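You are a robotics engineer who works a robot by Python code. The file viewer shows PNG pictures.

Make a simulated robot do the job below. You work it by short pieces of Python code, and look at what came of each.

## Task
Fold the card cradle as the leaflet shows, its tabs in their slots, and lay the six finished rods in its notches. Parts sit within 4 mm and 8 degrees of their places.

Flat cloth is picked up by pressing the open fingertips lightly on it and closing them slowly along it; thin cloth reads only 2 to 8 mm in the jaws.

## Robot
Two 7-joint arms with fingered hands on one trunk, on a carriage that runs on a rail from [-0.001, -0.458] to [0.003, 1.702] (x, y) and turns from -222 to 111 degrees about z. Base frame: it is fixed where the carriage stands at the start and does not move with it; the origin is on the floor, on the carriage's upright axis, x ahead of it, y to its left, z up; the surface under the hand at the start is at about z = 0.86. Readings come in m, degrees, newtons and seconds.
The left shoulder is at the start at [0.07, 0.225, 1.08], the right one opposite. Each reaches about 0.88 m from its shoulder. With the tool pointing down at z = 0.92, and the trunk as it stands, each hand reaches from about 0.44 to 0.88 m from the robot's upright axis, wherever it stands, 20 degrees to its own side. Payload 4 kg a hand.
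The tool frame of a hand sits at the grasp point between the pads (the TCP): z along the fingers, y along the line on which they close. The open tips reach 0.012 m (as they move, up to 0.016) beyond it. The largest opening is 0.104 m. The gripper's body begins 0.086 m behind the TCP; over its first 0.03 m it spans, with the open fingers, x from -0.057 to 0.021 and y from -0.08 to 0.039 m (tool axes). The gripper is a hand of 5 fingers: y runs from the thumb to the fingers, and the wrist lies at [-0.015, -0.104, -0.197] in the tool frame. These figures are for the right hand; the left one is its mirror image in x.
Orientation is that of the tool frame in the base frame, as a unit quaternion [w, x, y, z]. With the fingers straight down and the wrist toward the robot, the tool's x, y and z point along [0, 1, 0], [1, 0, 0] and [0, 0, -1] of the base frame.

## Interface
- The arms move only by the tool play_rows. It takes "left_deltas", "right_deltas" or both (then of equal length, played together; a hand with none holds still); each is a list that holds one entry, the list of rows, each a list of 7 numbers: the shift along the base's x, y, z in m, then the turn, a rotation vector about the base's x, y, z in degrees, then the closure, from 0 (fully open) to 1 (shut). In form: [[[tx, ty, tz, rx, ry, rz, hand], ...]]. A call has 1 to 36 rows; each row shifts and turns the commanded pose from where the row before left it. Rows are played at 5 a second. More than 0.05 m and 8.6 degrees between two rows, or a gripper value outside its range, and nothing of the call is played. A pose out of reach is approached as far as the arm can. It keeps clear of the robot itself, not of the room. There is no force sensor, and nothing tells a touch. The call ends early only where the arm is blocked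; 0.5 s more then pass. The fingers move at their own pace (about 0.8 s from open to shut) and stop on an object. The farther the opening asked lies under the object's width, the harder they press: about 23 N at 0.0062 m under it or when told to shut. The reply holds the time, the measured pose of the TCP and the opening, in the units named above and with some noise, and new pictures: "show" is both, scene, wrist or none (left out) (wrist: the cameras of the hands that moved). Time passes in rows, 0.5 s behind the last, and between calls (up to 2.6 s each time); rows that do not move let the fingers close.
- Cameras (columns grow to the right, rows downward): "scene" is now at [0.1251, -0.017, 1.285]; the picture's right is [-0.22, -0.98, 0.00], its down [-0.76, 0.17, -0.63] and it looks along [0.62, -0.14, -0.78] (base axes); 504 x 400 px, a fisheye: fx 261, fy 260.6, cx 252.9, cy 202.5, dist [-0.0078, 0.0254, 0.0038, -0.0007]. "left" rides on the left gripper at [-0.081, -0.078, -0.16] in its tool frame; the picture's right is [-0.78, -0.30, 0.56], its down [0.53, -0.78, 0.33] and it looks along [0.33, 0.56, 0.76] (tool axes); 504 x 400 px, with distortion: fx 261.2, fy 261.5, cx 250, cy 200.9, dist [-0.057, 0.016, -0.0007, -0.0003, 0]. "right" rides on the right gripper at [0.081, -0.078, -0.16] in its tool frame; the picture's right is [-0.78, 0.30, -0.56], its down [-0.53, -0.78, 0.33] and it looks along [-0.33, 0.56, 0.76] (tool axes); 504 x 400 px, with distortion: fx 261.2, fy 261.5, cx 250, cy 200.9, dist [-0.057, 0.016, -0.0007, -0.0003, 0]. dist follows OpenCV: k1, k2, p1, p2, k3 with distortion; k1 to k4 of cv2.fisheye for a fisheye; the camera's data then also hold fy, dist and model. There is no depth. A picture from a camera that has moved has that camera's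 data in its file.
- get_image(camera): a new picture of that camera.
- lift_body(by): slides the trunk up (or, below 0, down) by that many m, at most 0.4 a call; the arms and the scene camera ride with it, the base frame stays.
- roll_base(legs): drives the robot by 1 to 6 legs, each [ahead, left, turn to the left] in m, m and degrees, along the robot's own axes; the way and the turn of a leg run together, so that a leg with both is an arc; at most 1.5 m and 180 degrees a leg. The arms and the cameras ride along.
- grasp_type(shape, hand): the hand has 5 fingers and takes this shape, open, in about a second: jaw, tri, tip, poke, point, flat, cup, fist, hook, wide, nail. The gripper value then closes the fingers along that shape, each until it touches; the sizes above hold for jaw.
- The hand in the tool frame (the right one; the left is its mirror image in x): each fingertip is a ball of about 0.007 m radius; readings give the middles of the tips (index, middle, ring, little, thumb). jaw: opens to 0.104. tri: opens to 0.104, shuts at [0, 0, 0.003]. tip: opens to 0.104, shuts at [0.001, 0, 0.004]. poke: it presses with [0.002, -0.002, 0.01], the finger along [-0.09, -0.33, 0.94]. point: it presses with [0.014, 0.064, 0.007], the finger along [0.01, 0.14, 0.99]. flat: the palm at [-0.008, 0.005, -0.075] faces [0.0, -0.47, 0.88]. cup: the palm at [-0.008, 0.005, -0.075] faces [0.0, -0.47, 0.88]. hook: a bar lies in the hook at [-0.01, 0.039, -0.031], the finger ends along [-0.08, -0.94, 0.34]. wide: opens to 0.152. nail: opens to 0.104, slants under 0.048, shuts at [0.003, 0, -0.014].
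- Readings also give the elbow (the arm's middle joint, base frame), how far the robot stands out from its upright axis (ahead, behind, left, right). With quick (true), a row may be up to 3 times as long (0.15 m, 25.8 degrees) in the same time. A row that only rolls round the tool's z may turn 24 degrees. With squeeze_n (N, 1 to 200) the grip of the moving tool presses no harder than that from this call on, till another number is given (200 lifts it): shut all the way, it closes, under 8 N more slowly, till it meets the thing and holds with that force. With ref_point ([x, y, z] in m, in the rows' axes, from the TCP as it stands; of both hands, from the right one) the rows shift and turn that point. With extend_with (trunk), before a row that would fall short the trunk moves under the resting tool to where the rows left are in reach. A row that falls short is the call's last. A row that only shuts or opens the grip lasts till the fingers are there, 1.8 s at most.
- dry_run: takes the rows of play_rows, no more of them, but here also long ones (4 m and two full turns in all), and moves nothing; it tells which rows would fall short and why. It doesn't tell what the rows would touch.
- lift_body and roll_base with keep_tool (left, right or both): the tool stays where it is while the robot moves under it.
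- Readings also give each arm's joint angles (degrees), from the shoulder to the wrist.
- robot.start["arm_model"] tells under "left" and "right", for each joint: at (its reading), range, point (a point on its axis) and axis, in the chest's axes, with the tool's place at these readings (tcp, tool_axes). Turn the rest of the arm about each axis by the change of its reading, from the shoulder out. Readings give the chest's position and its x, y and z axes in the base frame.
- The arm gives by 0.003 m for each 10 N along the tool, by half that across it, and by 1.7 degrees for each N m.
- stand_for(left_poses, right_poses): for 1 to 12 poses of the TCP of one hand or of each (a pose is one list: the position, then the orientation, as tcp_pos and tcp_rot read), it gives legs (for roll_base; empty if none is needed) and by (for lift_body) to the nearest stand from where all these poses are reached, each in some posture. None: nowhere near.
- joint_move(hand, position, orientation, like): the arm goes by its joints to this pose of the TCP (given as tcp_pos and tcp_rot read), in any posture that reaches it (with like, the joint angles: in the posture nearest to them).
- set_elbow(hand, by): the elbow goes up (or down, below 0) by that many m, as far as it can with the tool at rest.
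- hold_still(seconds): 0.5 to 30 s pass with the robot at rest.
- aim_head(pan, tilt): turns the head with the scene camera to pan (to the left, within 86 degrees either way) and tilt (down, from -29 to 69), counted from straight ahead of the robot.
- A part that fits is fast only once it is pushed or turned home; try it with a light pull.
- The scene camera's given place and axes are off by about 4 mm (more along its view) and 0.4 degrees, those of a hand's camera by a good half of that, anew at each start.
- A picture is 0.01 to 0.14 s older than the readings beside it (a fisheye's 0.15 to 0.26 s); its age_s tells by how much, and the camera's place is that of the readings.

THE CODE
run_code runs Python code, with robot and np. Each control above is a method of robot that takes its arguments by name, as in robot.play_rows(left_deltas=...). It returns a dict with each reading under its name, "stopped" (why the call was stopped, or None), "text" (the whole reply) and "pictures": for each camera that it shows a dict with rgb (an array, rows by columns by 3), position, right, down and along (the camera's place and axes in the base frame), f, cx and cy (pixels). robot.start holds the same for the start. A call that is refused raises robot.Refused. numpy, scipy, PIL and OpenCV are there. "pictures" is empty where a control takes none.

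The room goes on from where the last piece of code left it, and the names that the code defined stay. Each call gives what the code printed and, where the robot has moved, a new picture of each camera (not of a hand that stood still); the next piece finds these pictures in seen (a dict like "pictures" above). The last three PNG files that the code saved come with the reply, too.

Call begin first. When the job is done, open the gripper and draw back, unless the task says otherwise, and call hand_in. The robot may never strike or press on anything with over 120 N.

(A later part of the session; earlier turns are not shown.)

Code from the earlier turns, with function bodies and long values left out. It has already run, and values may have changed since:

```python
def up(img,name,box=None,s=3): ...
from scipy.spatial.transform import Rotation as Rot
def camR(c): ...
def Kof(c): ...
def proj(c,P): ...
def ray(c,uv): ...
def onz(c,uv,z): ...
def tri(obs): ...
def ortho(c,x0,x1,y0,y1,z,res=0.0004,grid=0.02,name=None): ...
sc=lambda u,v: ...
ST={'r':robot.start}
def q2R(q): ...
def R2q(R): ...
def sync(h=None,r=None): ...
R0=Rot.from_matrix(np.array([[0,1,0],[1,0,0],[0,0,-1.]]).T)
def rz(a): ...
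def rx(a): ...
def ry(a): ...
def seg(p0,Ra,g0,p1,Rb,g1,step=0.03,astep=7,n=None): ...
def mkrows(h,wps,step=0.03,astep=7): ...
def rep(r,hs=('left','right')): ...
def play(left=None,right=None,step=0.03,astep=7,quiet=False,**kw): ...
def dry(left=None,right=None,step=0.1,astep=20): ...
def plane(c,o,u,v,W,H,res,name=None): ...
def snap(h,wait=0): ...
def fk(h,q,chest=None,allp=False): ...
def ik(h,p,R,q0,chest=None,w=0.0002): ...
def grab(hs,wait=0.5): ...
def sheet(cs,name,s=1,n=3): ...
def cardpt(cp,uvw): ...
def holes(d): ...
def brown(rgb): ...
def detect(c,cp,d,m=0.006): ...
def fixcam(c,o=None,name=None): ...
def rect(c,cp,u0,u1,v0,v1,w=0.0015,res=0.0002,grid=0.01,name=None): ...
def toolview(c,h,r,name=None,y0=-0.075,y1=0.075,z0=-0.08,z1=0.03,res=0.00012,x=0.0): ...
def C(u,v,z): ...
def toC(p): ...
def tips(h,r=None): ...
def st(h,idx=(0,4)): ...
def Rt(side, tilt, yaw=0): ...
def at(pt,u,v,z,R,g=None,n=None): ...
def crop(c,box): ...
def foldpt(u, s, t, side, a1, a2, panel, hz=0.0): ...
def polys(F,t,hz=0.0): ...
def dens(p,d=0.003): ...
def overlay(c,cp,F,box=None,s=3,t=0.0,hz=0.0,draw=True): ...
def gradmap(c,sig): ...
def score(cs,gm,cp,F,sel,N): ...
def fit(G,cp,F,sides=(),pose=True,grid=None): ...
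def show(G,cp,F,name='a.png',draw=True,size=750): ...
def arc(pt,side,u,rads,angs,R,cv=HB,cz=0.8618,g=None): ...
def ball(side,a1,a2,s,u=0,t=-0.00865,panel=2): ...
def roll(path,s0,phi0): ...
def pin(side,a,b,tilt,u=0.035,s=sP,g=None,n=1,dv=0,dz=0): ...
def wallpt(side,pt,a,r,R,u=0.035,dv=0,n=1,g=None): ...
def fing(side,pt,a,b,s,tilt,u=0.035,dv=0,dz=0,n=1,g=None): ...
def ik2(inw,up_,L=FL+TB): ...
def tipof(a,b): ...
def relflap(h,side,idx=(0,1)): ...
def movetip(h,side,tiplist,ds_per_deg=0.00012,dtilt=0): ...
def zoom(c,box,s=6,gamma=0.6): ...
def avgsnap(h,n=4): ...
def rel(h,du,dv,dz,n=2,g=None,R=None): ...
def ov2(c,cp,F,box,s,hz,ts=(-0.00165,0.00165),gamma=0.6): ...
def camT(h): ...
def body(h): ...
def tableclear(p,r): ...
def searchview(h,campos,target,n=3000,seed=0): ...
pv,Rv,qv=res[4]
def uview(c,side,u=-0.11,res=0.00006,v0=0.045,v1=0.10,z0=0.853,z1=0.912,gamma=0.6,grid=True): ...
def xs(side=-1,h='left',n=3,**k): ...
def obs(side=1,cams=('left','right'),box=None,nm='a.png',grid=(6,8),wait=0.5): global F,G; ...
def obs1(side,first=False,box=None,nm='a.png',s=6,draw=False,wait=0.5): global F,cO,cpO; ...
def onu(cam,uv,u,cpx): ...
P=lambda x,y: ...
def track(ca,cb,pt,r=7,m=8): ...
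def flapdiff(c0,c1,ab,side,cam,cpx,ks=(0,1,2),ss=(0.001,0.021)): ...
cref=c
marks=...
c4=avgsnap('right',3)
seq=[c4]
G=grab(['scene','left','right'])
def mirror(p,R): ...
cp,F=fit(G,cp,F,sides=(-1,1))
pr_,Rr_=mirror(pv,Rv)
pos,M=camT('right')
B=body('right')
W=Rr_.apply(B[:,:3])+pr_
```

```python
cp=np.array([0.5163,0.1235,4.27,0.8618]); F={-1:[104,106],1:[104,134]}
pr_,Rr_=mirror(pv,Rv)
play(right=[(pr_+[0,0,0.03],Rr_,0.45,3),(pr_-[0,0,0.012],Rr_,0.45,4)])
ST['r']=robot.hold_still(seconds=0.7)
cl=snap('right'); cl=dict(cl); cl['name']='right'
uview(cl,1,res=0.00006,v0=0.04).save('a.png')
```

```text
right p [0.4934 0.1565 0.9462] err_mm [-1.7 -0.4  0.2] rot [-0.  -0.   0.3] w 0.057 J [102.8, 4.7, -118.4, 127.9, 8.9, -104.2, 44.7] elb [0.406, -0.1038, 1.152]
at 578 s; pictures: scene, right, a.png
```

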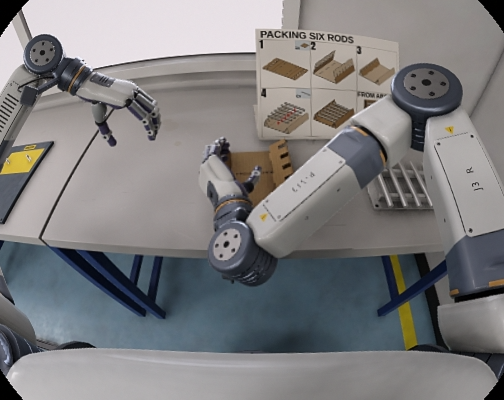

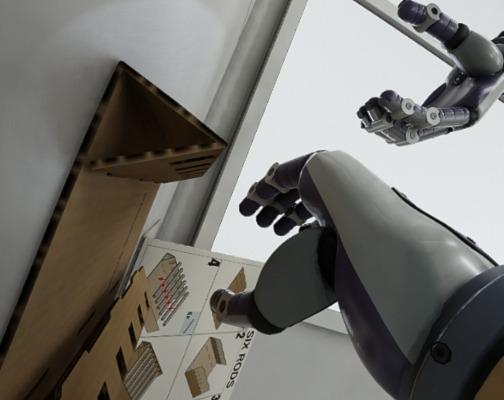

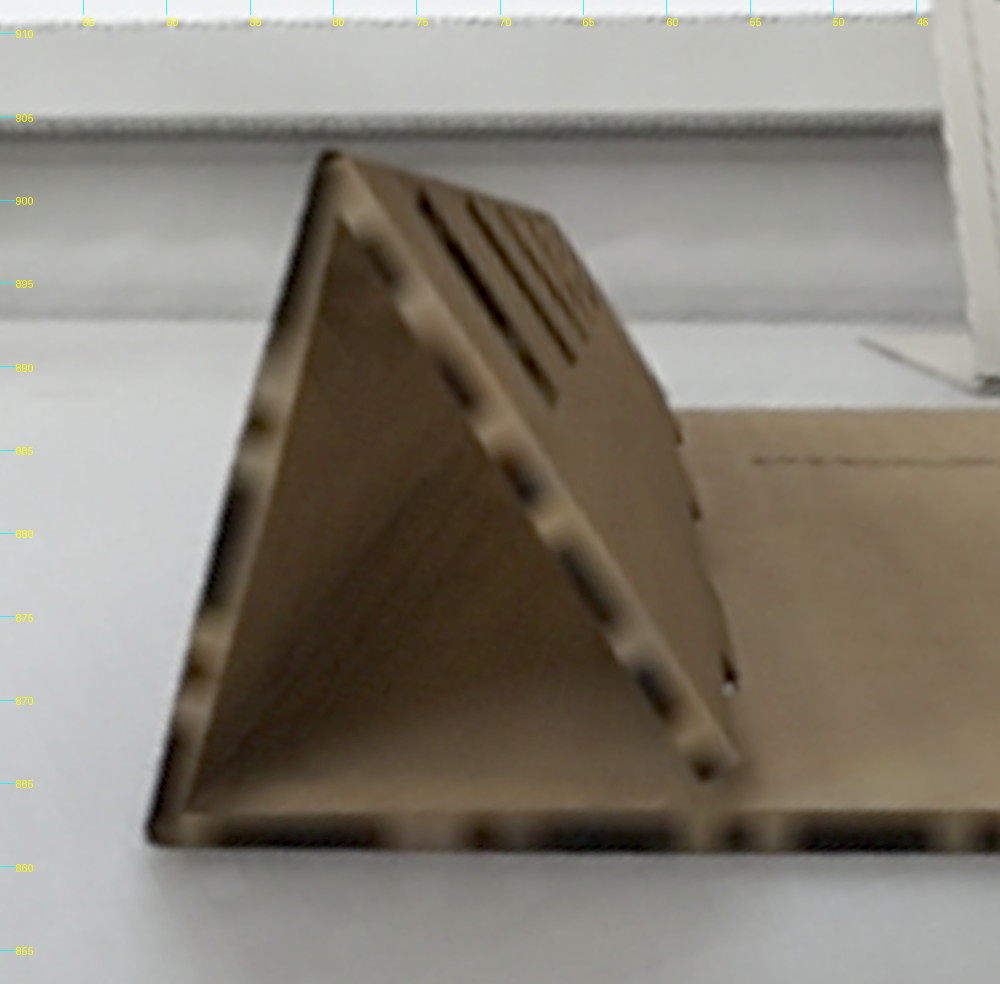

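```python
def tabview(c,side,u=-0.085,res=0.00003,v0=0.046,v1=0.072,z0=0.855,z1=0.875,gamma=0.45): return uview(c,side,u=u,res=res,v0=v0,v1=v1,z0=z0,z1=z1,gamma=gamma)
ims=[tabview(cl,1)]
play(right=[rel('right',0.015,0.016,-0.004,n=4)],quiet=True); ST['r']=robot.hold_still(seconds=0.7)
x=dict(snap('right')); x['name']='right'; ims.append(tabview(x,1)); print(toC(fixcam(x)['position'])); cl2=x
play(right=[rel('right',0.0,-0.045,0.0,n=6)],quiet=True); ST['r']=robot.hold_still(seconds=0.7)
x=dict(snap('right')); x['name']='right'; ims.append(tabview(x,1)); print(toC(fixcam(x)['position'])); cl3=x
ims.append(uview(x,-1,res=0.0001,v0=0.02,v1=0.10))
sheet(ims,'a.png',n=2)
```

```text
[-0.1853  0.0792  0.8925]
[-0.1858  0.0351  0.8928]
at 583 s; pictures: scene, right, a.png
```

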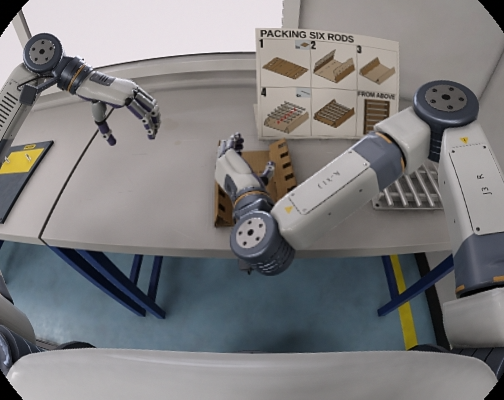

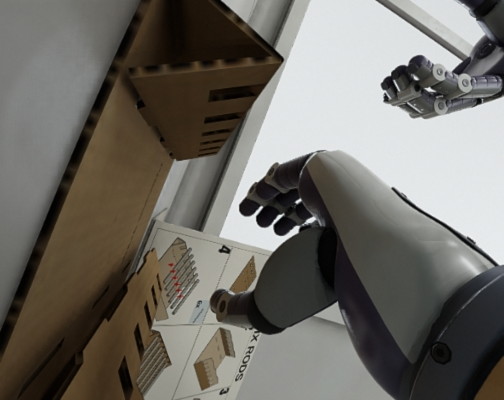

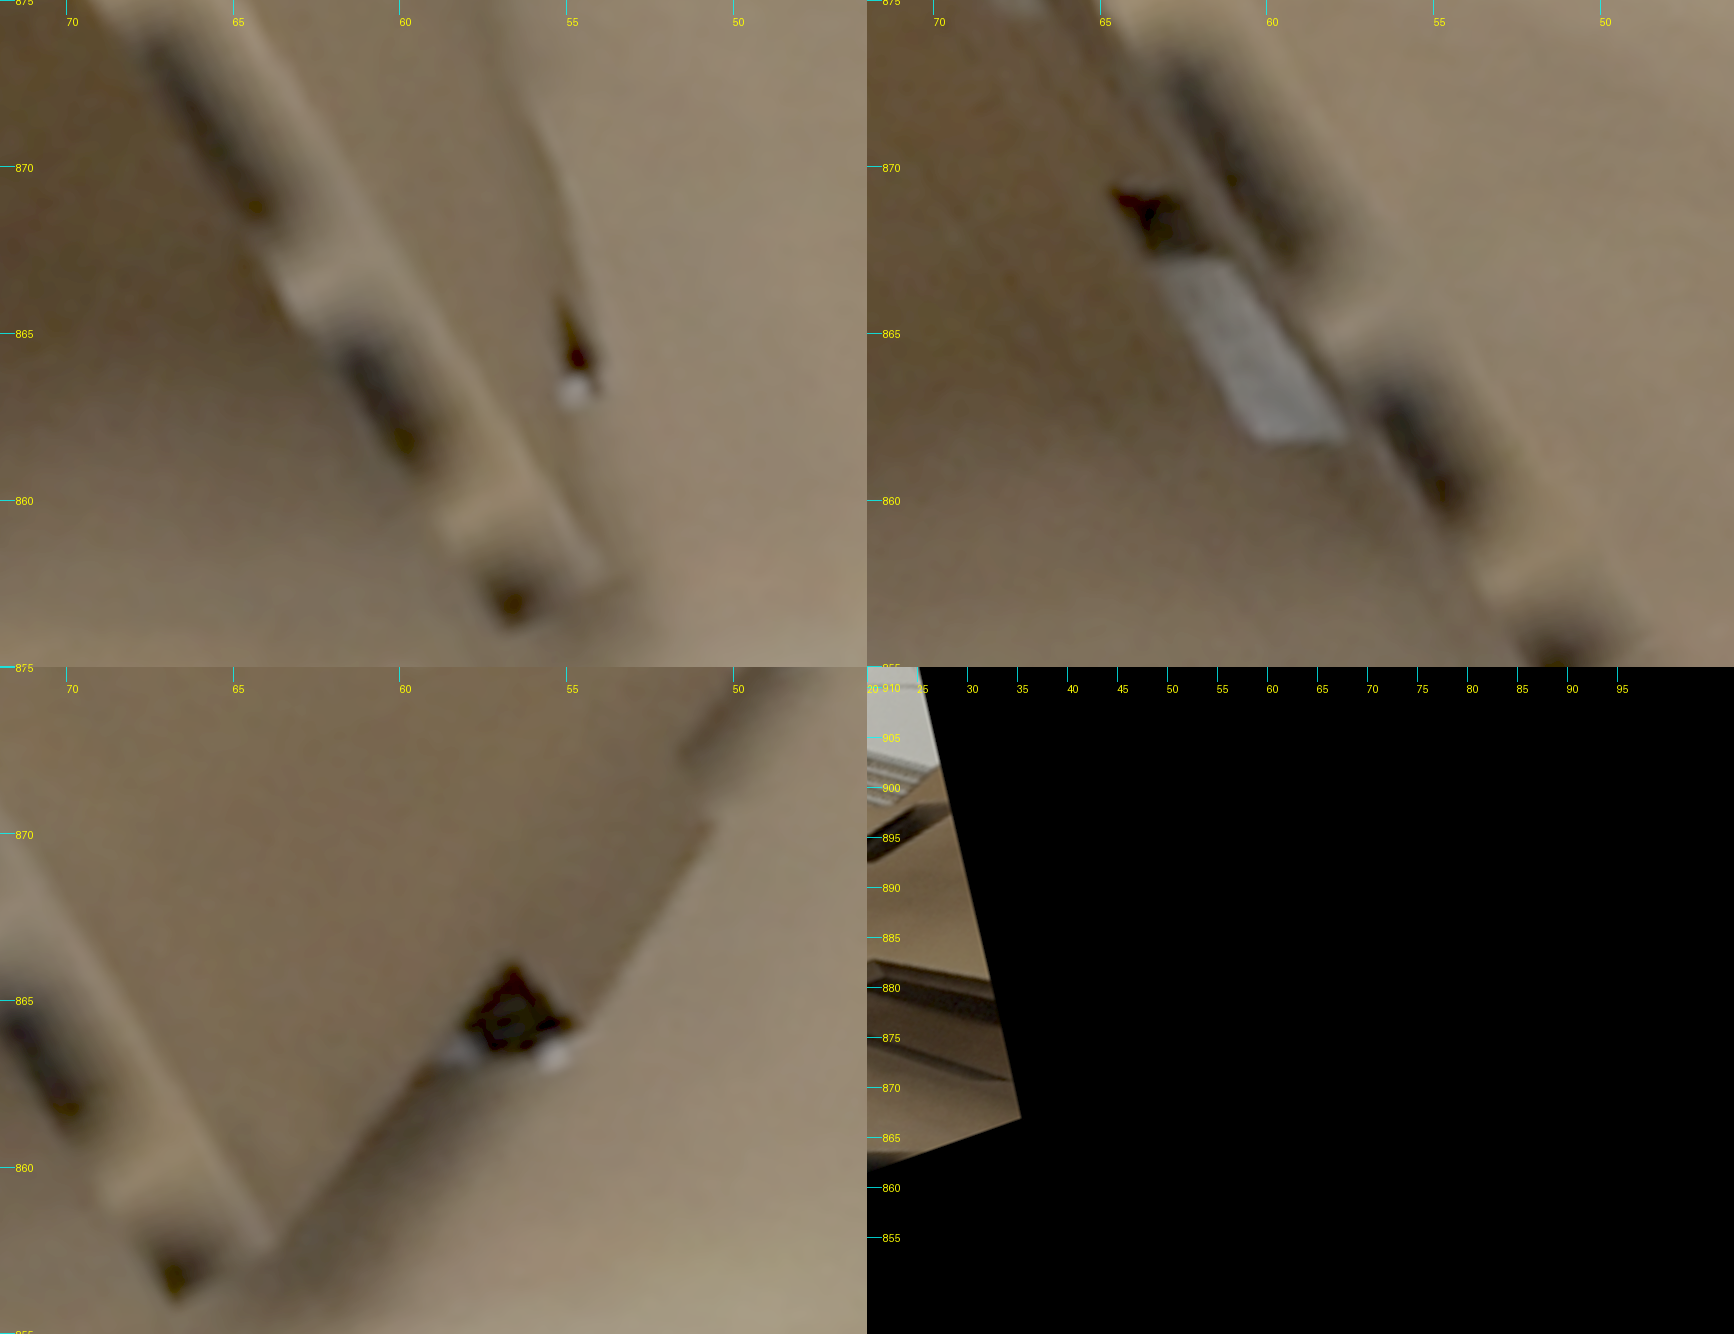

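```python
play(right=[(pr_+[-0.003,0.004,-0.014],Rr_,0.45,5)],quiet=True)
R6=Rt(1,6)
w=[(C(0.07,0.075,0.99),R6,0.58,None),(C(0.07,0.075,0.92),R6,0.58,4),(C(0.07,0.075,0.89),R6,0.58,3),(C(0.07,0.075,0.878),R6,0.58,3)]
print(dry(left=w)['text'][:400])
play(left=w,quiet=True); st('left',(0,1,2,4))
def xsec(side,wait=0.6):
    h='right' if side>0 else 'left'
    ST['r']=robot.hold_still(seconds=wait); x=dict(snap(h)); x['name']=h
    return uview(x,side,res=0.00009,v0=0.035,v1=0.108,z0=0.855,z1=0.908)
X=[xsec(1)]; sheet(X,'a.png',n=2)
```

```text
every row is in reach
left fingertips at the last pose, as now bent (base frame): [[0.577, 0.16, 0.878], [0.594, 0.161, 0.878], [0.611, 0.162, 0.881], [0.626, 0.164, 0.895], [0.576, 0.247, 0.87]]
l cmd [ 70.  75. 878.] err [-0.2 -0.2 -1.7] tips [(63.7, 45.8, 875.7), (80.7, 45.9, 875.0), (98.0, 46.3, 878.1), (68.9, 103.5, 870.0)] tool [(-6.1, 28.8, 3.7), (10.9, 28.6, 4.3), (28.2, 28.6, 1.1), (-0.8, -29.2, 3.2)]
at 588 s; pictures: scene, right, left, a.png
```

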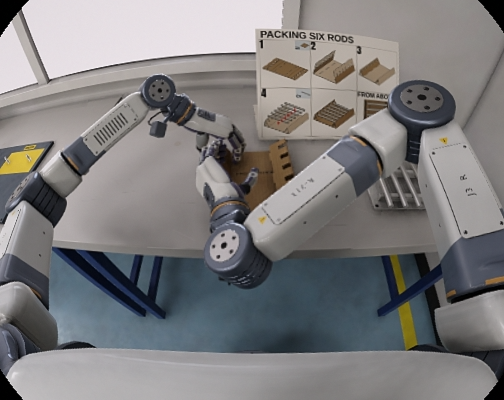

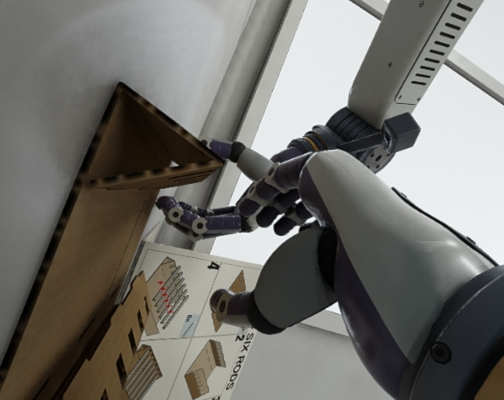

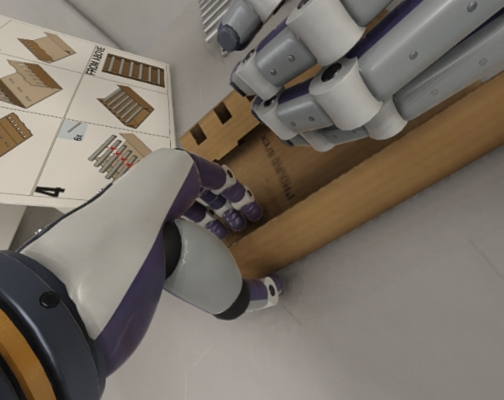

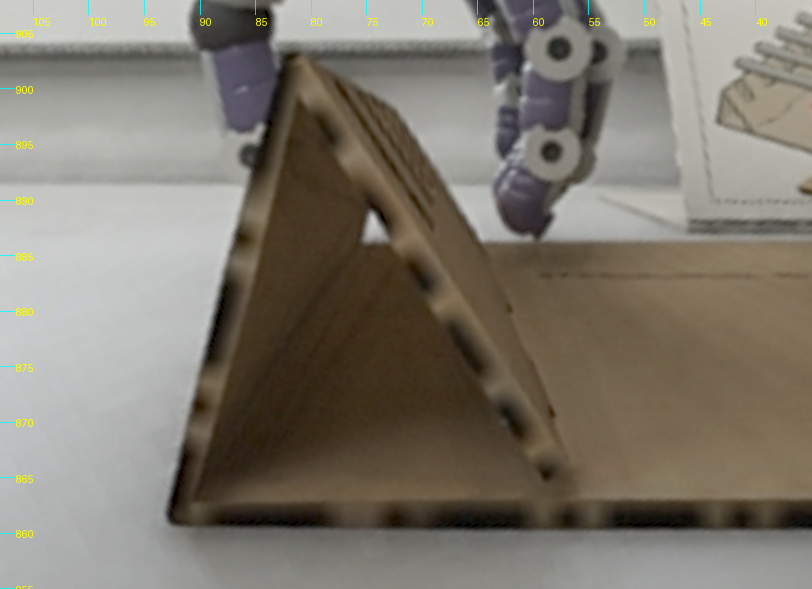

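```python
for g in (0.68,0.71,0.74):
    play(left=[rel('left',0,0,0,n=3,g=g)],quiet=True,squeeze_n=6)
    X.append(xsec(1)); print(g,ST['r']['left_gripper_width'],end=' '); st('left',(0,1,4))
sheet(X,'a.png',n=2)
```

```text
0.68 0.0345 l cmd [ 70.  75. 878.] err [-0.1 -0.2 -1.6] tips [(64.0, 50.3, 874.8), (81.7, 50.9, 875.1), (69.6, 99.2, 870.3)] tool [(-5.9, 24.2, 4.2), (11.8, 23.7, 3.8), (-0.1, -24.9, 3.5)]
0.71 0.0316 l cmd [ 70.  75. 878.] err [-0.1 -0.3 -1.5] tips [(63.1, 51.6, 875.4), (80.7, 52.2, 874.9), (69.8, 97.7, 870.6)] tool [(-6.8, 22.8, 3.6), (10.8, 22.3, 3.9), (0.1, -23.5, 3.4)]
0.74 0.0255 l cmd [ 70.  75. 878.] err [ 0.1 -0.7 -0.4] tips [(64.5, 54.3, 875.2), (81.4, 54.4, 875.5), (69.8, 96.1, 872.5)] tool [(-5.6, 19.6, 4.6), (11.3, 19.6, 4.2), (-0.3, -22.2, 2.7)]
at 593 s; pictures: scene, left, a.png
```

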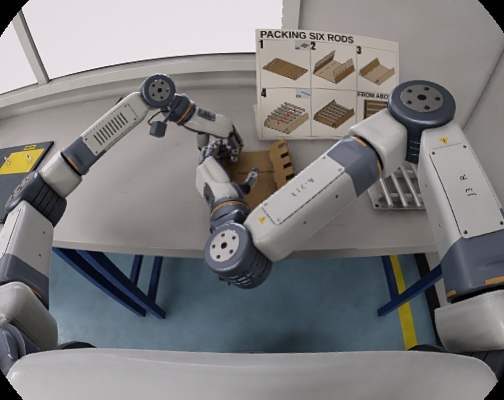

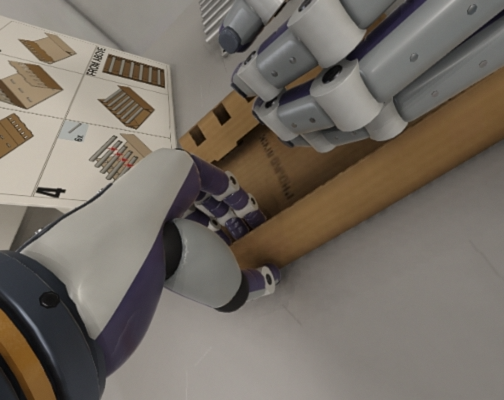

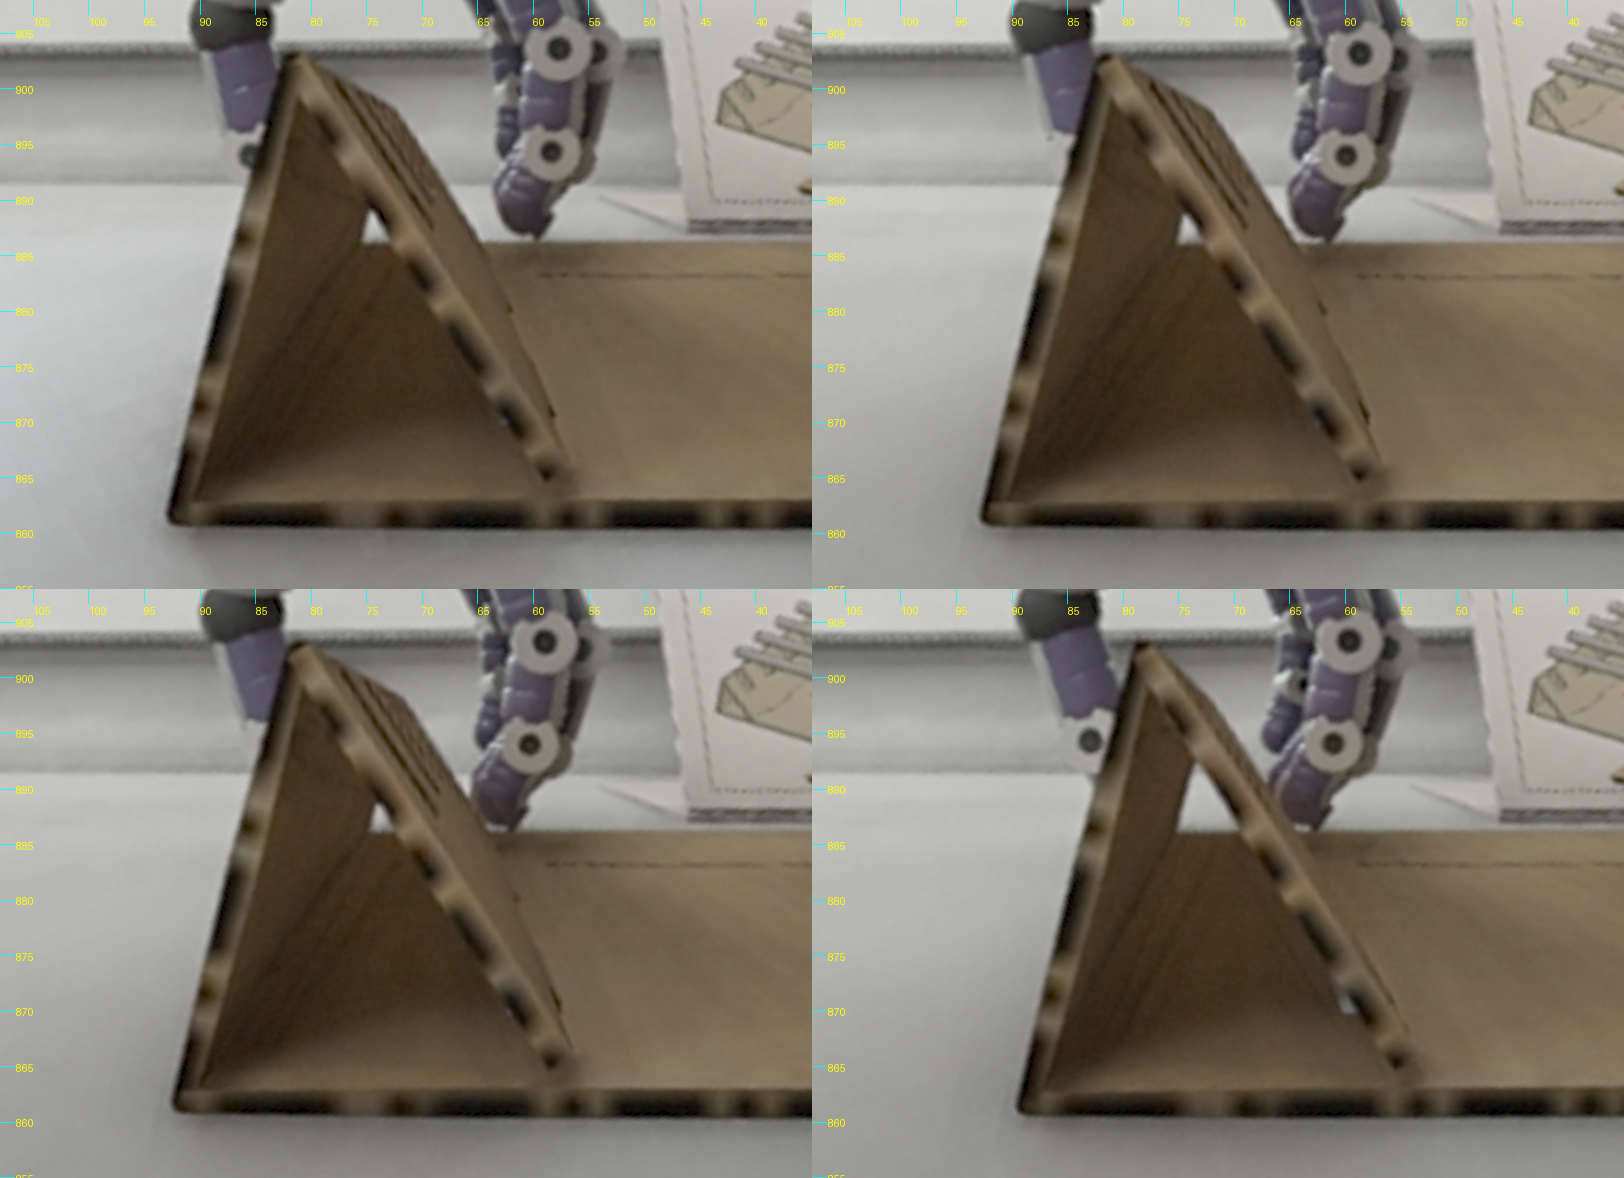

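```python
X=X[-1:]
for g in (0.77,0.81):
    play(left=[rel('left',0,0,0,n=3,g=g)],quiet=True,squeeze_n=6)
    X.append(xsec(1)); print(g,ST['r']['left_gripper_width'],end=' '); st('left',(0,1,4))
sheet(X,'a.png',n=2)
```

```text
0.77 0.0245 l cmd [ 70.  75. 878.] err [ 0.2 -0.8 -0.4] tips [(64.6, 54.2, 875.2), (81.5, 54.3, 875.5), (70.0, 94.4, 872.6)] tool [(-5.6, 19.6, 4.6), (11.3, 19.6, 4.2), (-0.2, -20.6, 2.8)]
0.81 0.0219 l cmd [ 70.  75. 878.] err [-0.9  0.1 -1.7] tips [(62.5, 55.6, 873.4), (80.1, 55.3, 873.6), (68.8, 95.2, 871.3)] tool [(-6.6, 19.0, 5.0), (11.0, 19.4, 4.8), (-0.2, -20.6, 2.8)]
at 597 s; pictures: scene, left, a.png
```

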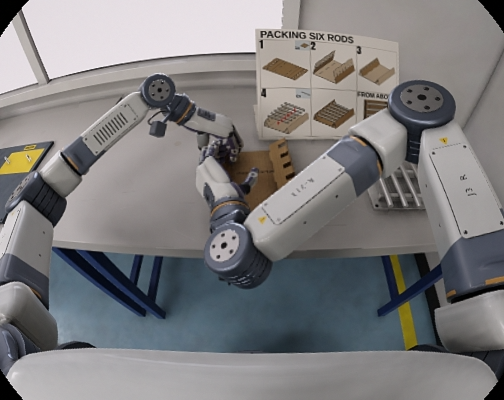

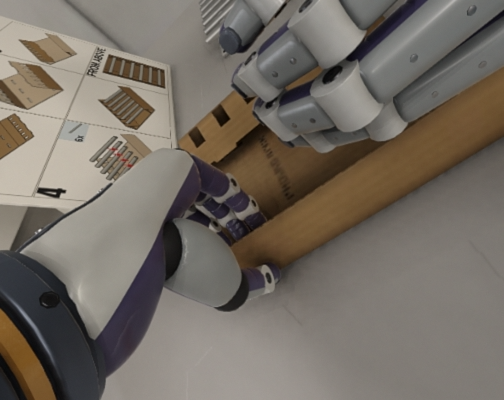

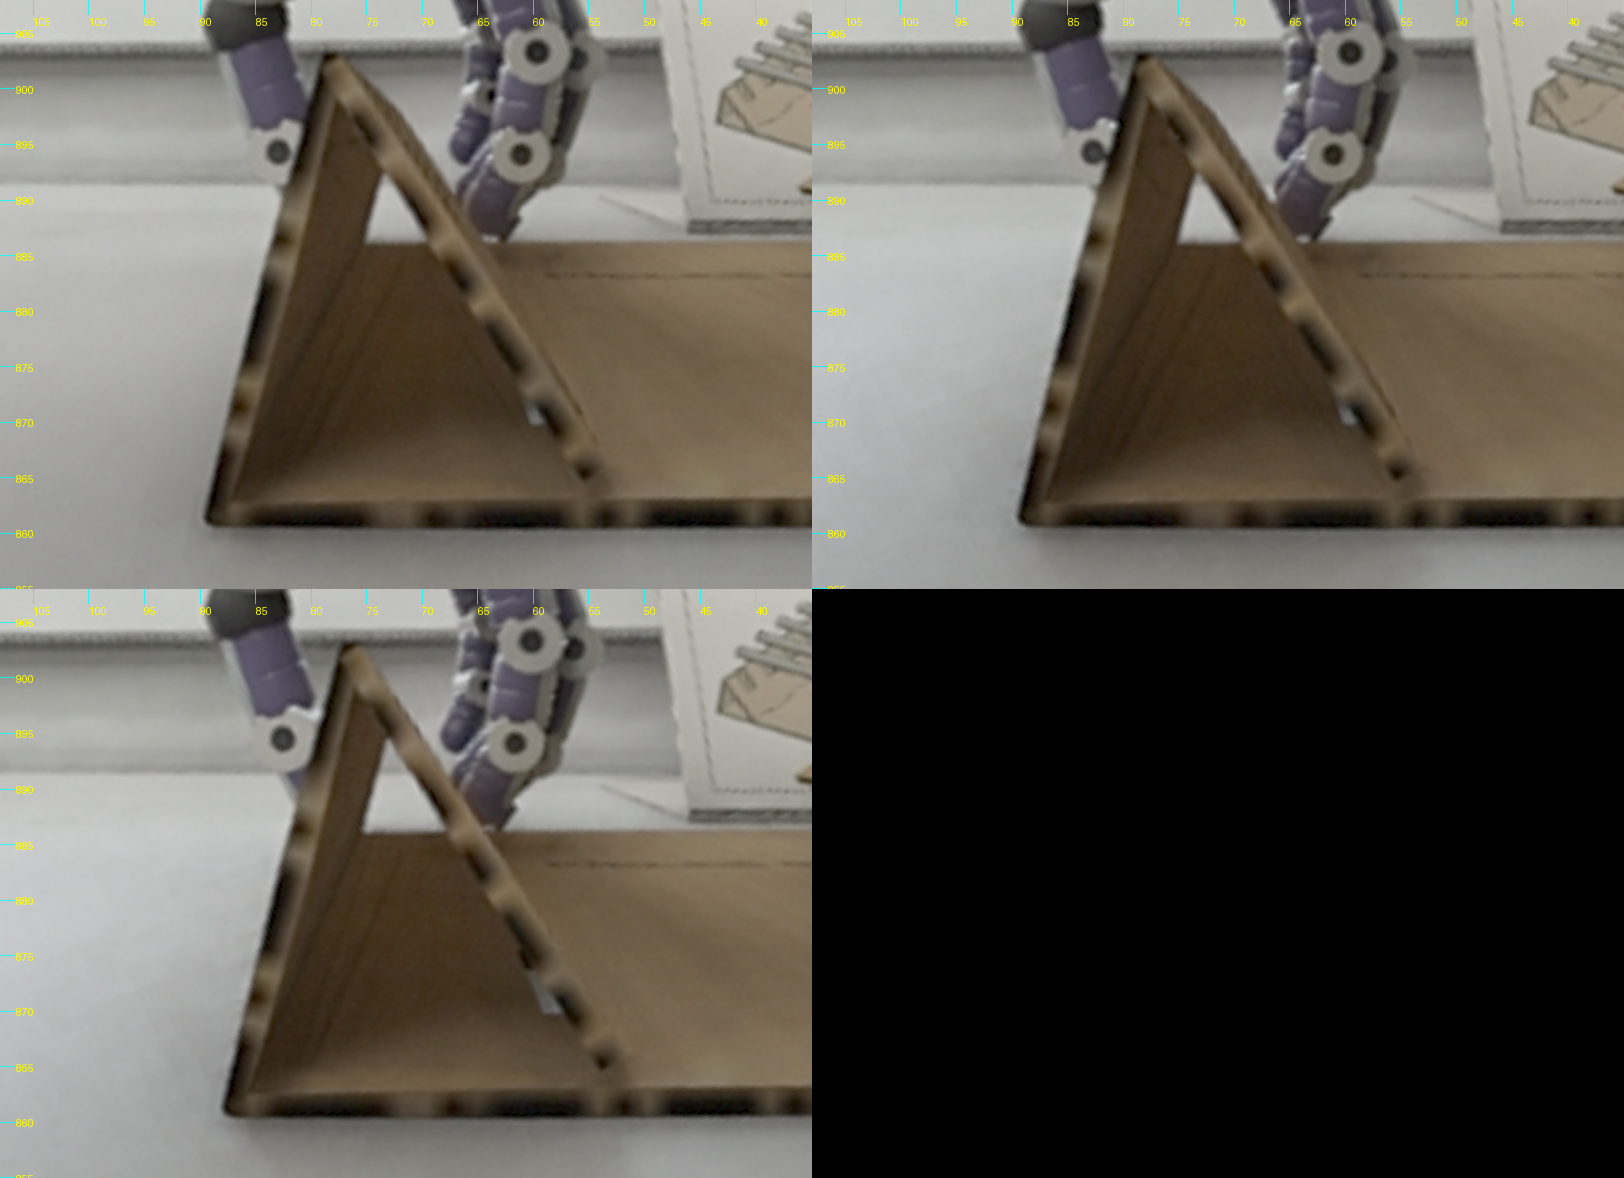

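```python
X=X[-1:]
for g,f in ((0.85,9),(0.89,13),(0.93,18)):
    play(left=[rel('left',0,0,0,n=3,g=g)],quiet=True,squeeze_n=f)
    X.append(xsec(1)); print(g,ST['r']['left_gripper_width'],end=' '); st('left',(0,1,4))
sheet(X,'a.png',n=2)
```

```text
0.85 0.0211 l cmd [ 70.  75. 878.] err [-0.9  0.4 -1.6] tips [(61.8, 55.4, 873.3), (80.1, 55.6, 873.7), (68.9, 95.5, 871.4)] tool [(-7.3, 19.5, 5.3), (11.0, 19.4, 4.8), (-0.2, -20.6, 2.8)]
0.89 0.0213 l cmd [ 70.  75. 878.] err [-1.2  0.6 -1.8] tips [(62.5, 55.9, 873.1), (79.9, 55.8, 873.4), (68.6, 94.4, 870.7)] tool [(-6.4, 19.2, 5.2), (11.0, 19.4, 4.8), (-0.1, -19.3, 3.5)]
0.93 0.0192 l cmd [ 70.  75. 878.] err [-1.   0.4 -2. ] tips [(64.2, 57.0, 874.2), (79.2, 56.9, 873.8), (68.6, 93.1, 870.9)] tool [(-4.9, 18.1, 3.8), (10.1, 18.2, 4.1), (-0.3, -18.2, 3.2)]
at 601 s; pictures: scene, a.png
```

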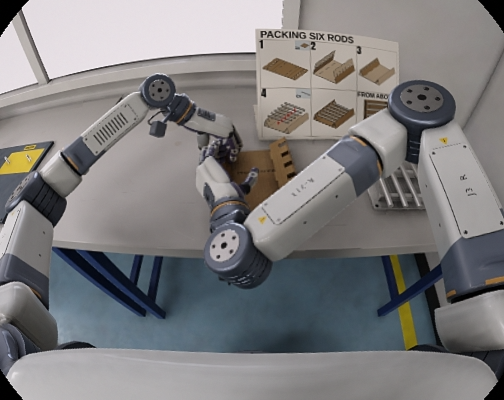

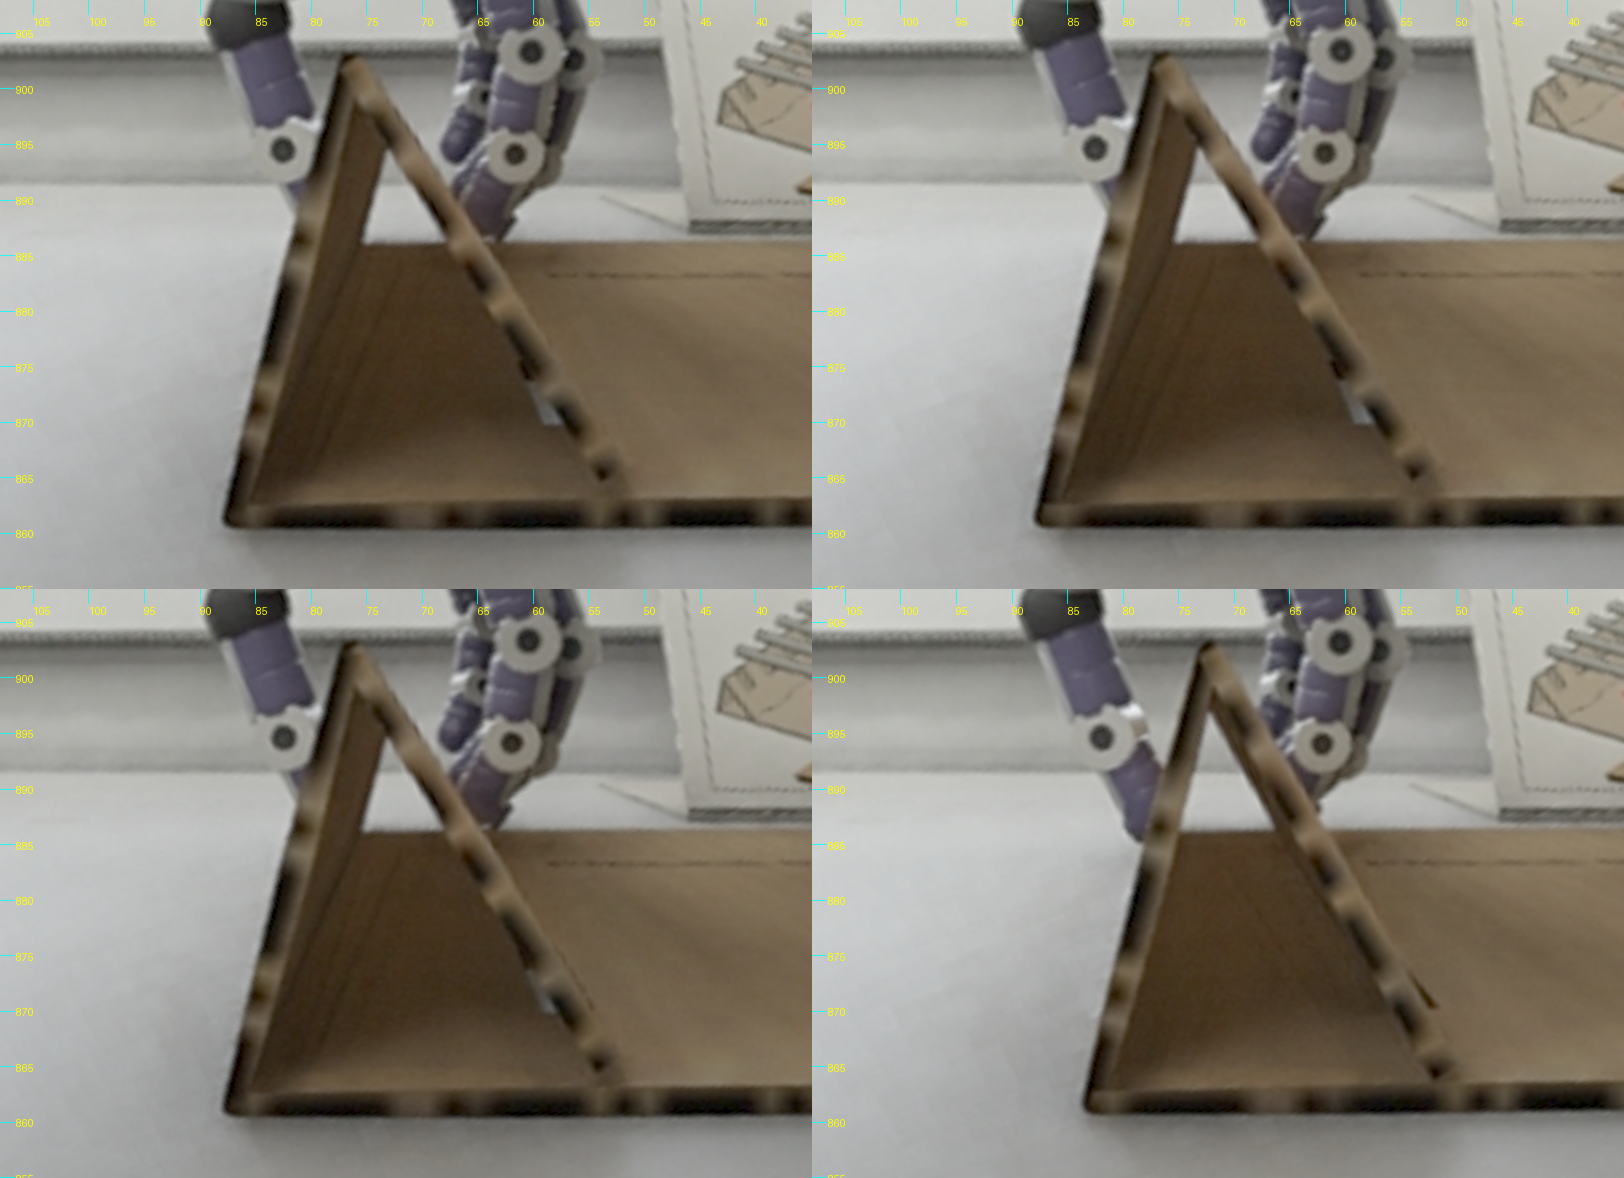

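```python
X=X[-1:]
play(left=[rel('left',0,0,-0.001,n=2)],quiet=True)
X.append(xsec(1,wait=8))
play(left=[rel('left',0,0,0,n=2,g=0.87),rel('left',0,0,0,n=2,g=0.83),rel('left',0,0,0,n=2,g=0.79),rel('left',0,0,0,n=2,g=0.75),rel('left',0,0,0,n=2,g=0.70),rel('left',0,0,0,n=2,g=0.6)],quiet=True)
X.append(xsec(1)); X.append(xsec(1,wait=20))
sheet(X,'a.png',n=2)
```

```text
at 633 s; pictures: scene, left, a.png
```

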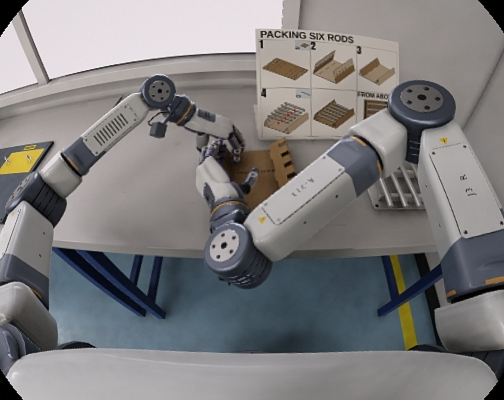

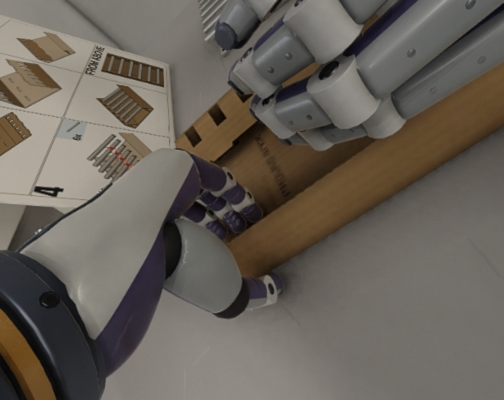

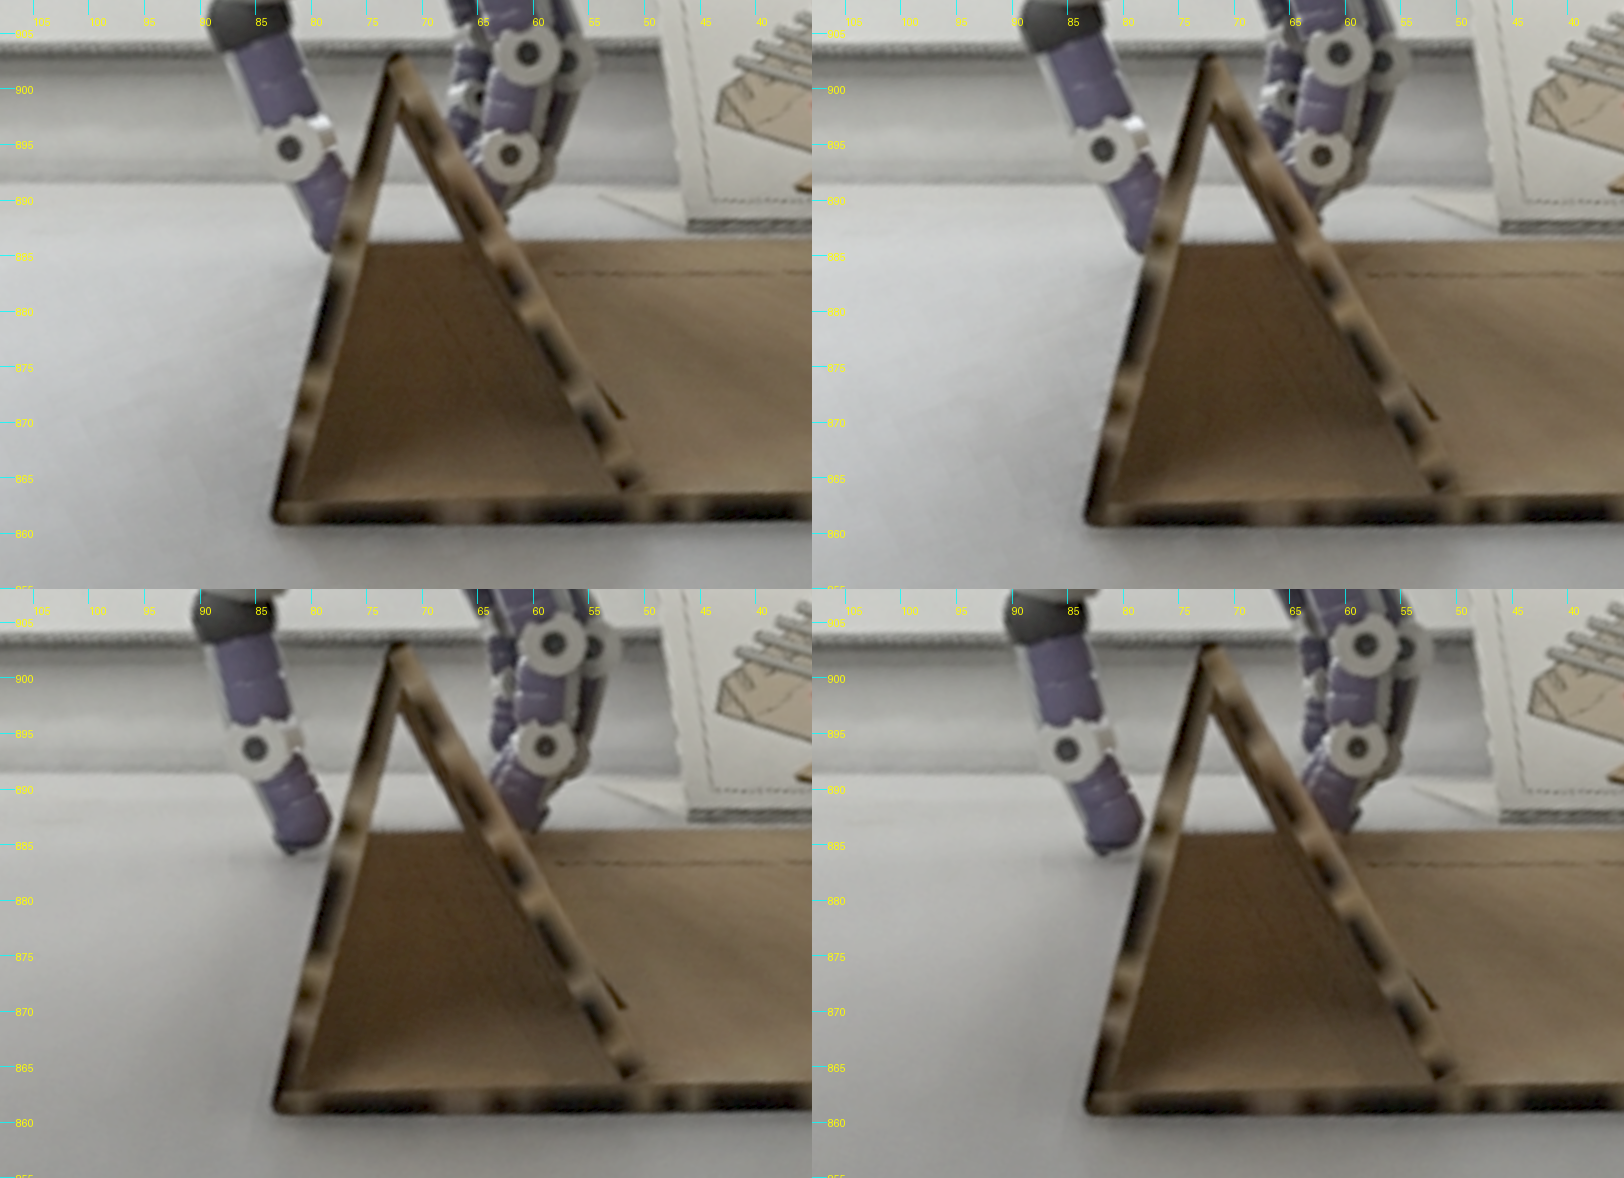

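```python
play(left=[rel('left',0,0,0.02,n=3,g=0.58),rel('left',0,0,0.06,n=3),rel('left',0,0.10,0.14,n=5,g=0.45)],quiet=True,squeeze_n=200)
play(right=[rel('right',0,0,0.05,n=3),rel('right',0,0,0.11,n=3),(C(-0.03,-0.03,1.03),rz(cp[2]+20)*R0,0.45,None),(C(0.03,-0.16,1.0),Rt(-1,12),0.3,None)])
G=grab(['scene','left','right']); sync()
F={-1:[104,106],1:[104,136]}
cp,_=fit(G,cp+[0,-0.003,2.9,0],F,sides=())
show(G,cp,F,'a.png')
```

```text
right p [ 0.5578 -0.0338  1.0001] err_mm [-0.3  0.   0.1] rot [0.5 0.1 0. ] w 0.0719 J [72.0, 39.6, -43.8, 81.1, 111.6, -92.7, -51.0] elb [0.3305, -0.2985, 1.0131]
fit [0.5196 0.1181 6.6615 0.8618] {-1: [104, 106], 1: [104, 136]} 0.786
at 643 s; pictures: scene, right, left, a.png
```

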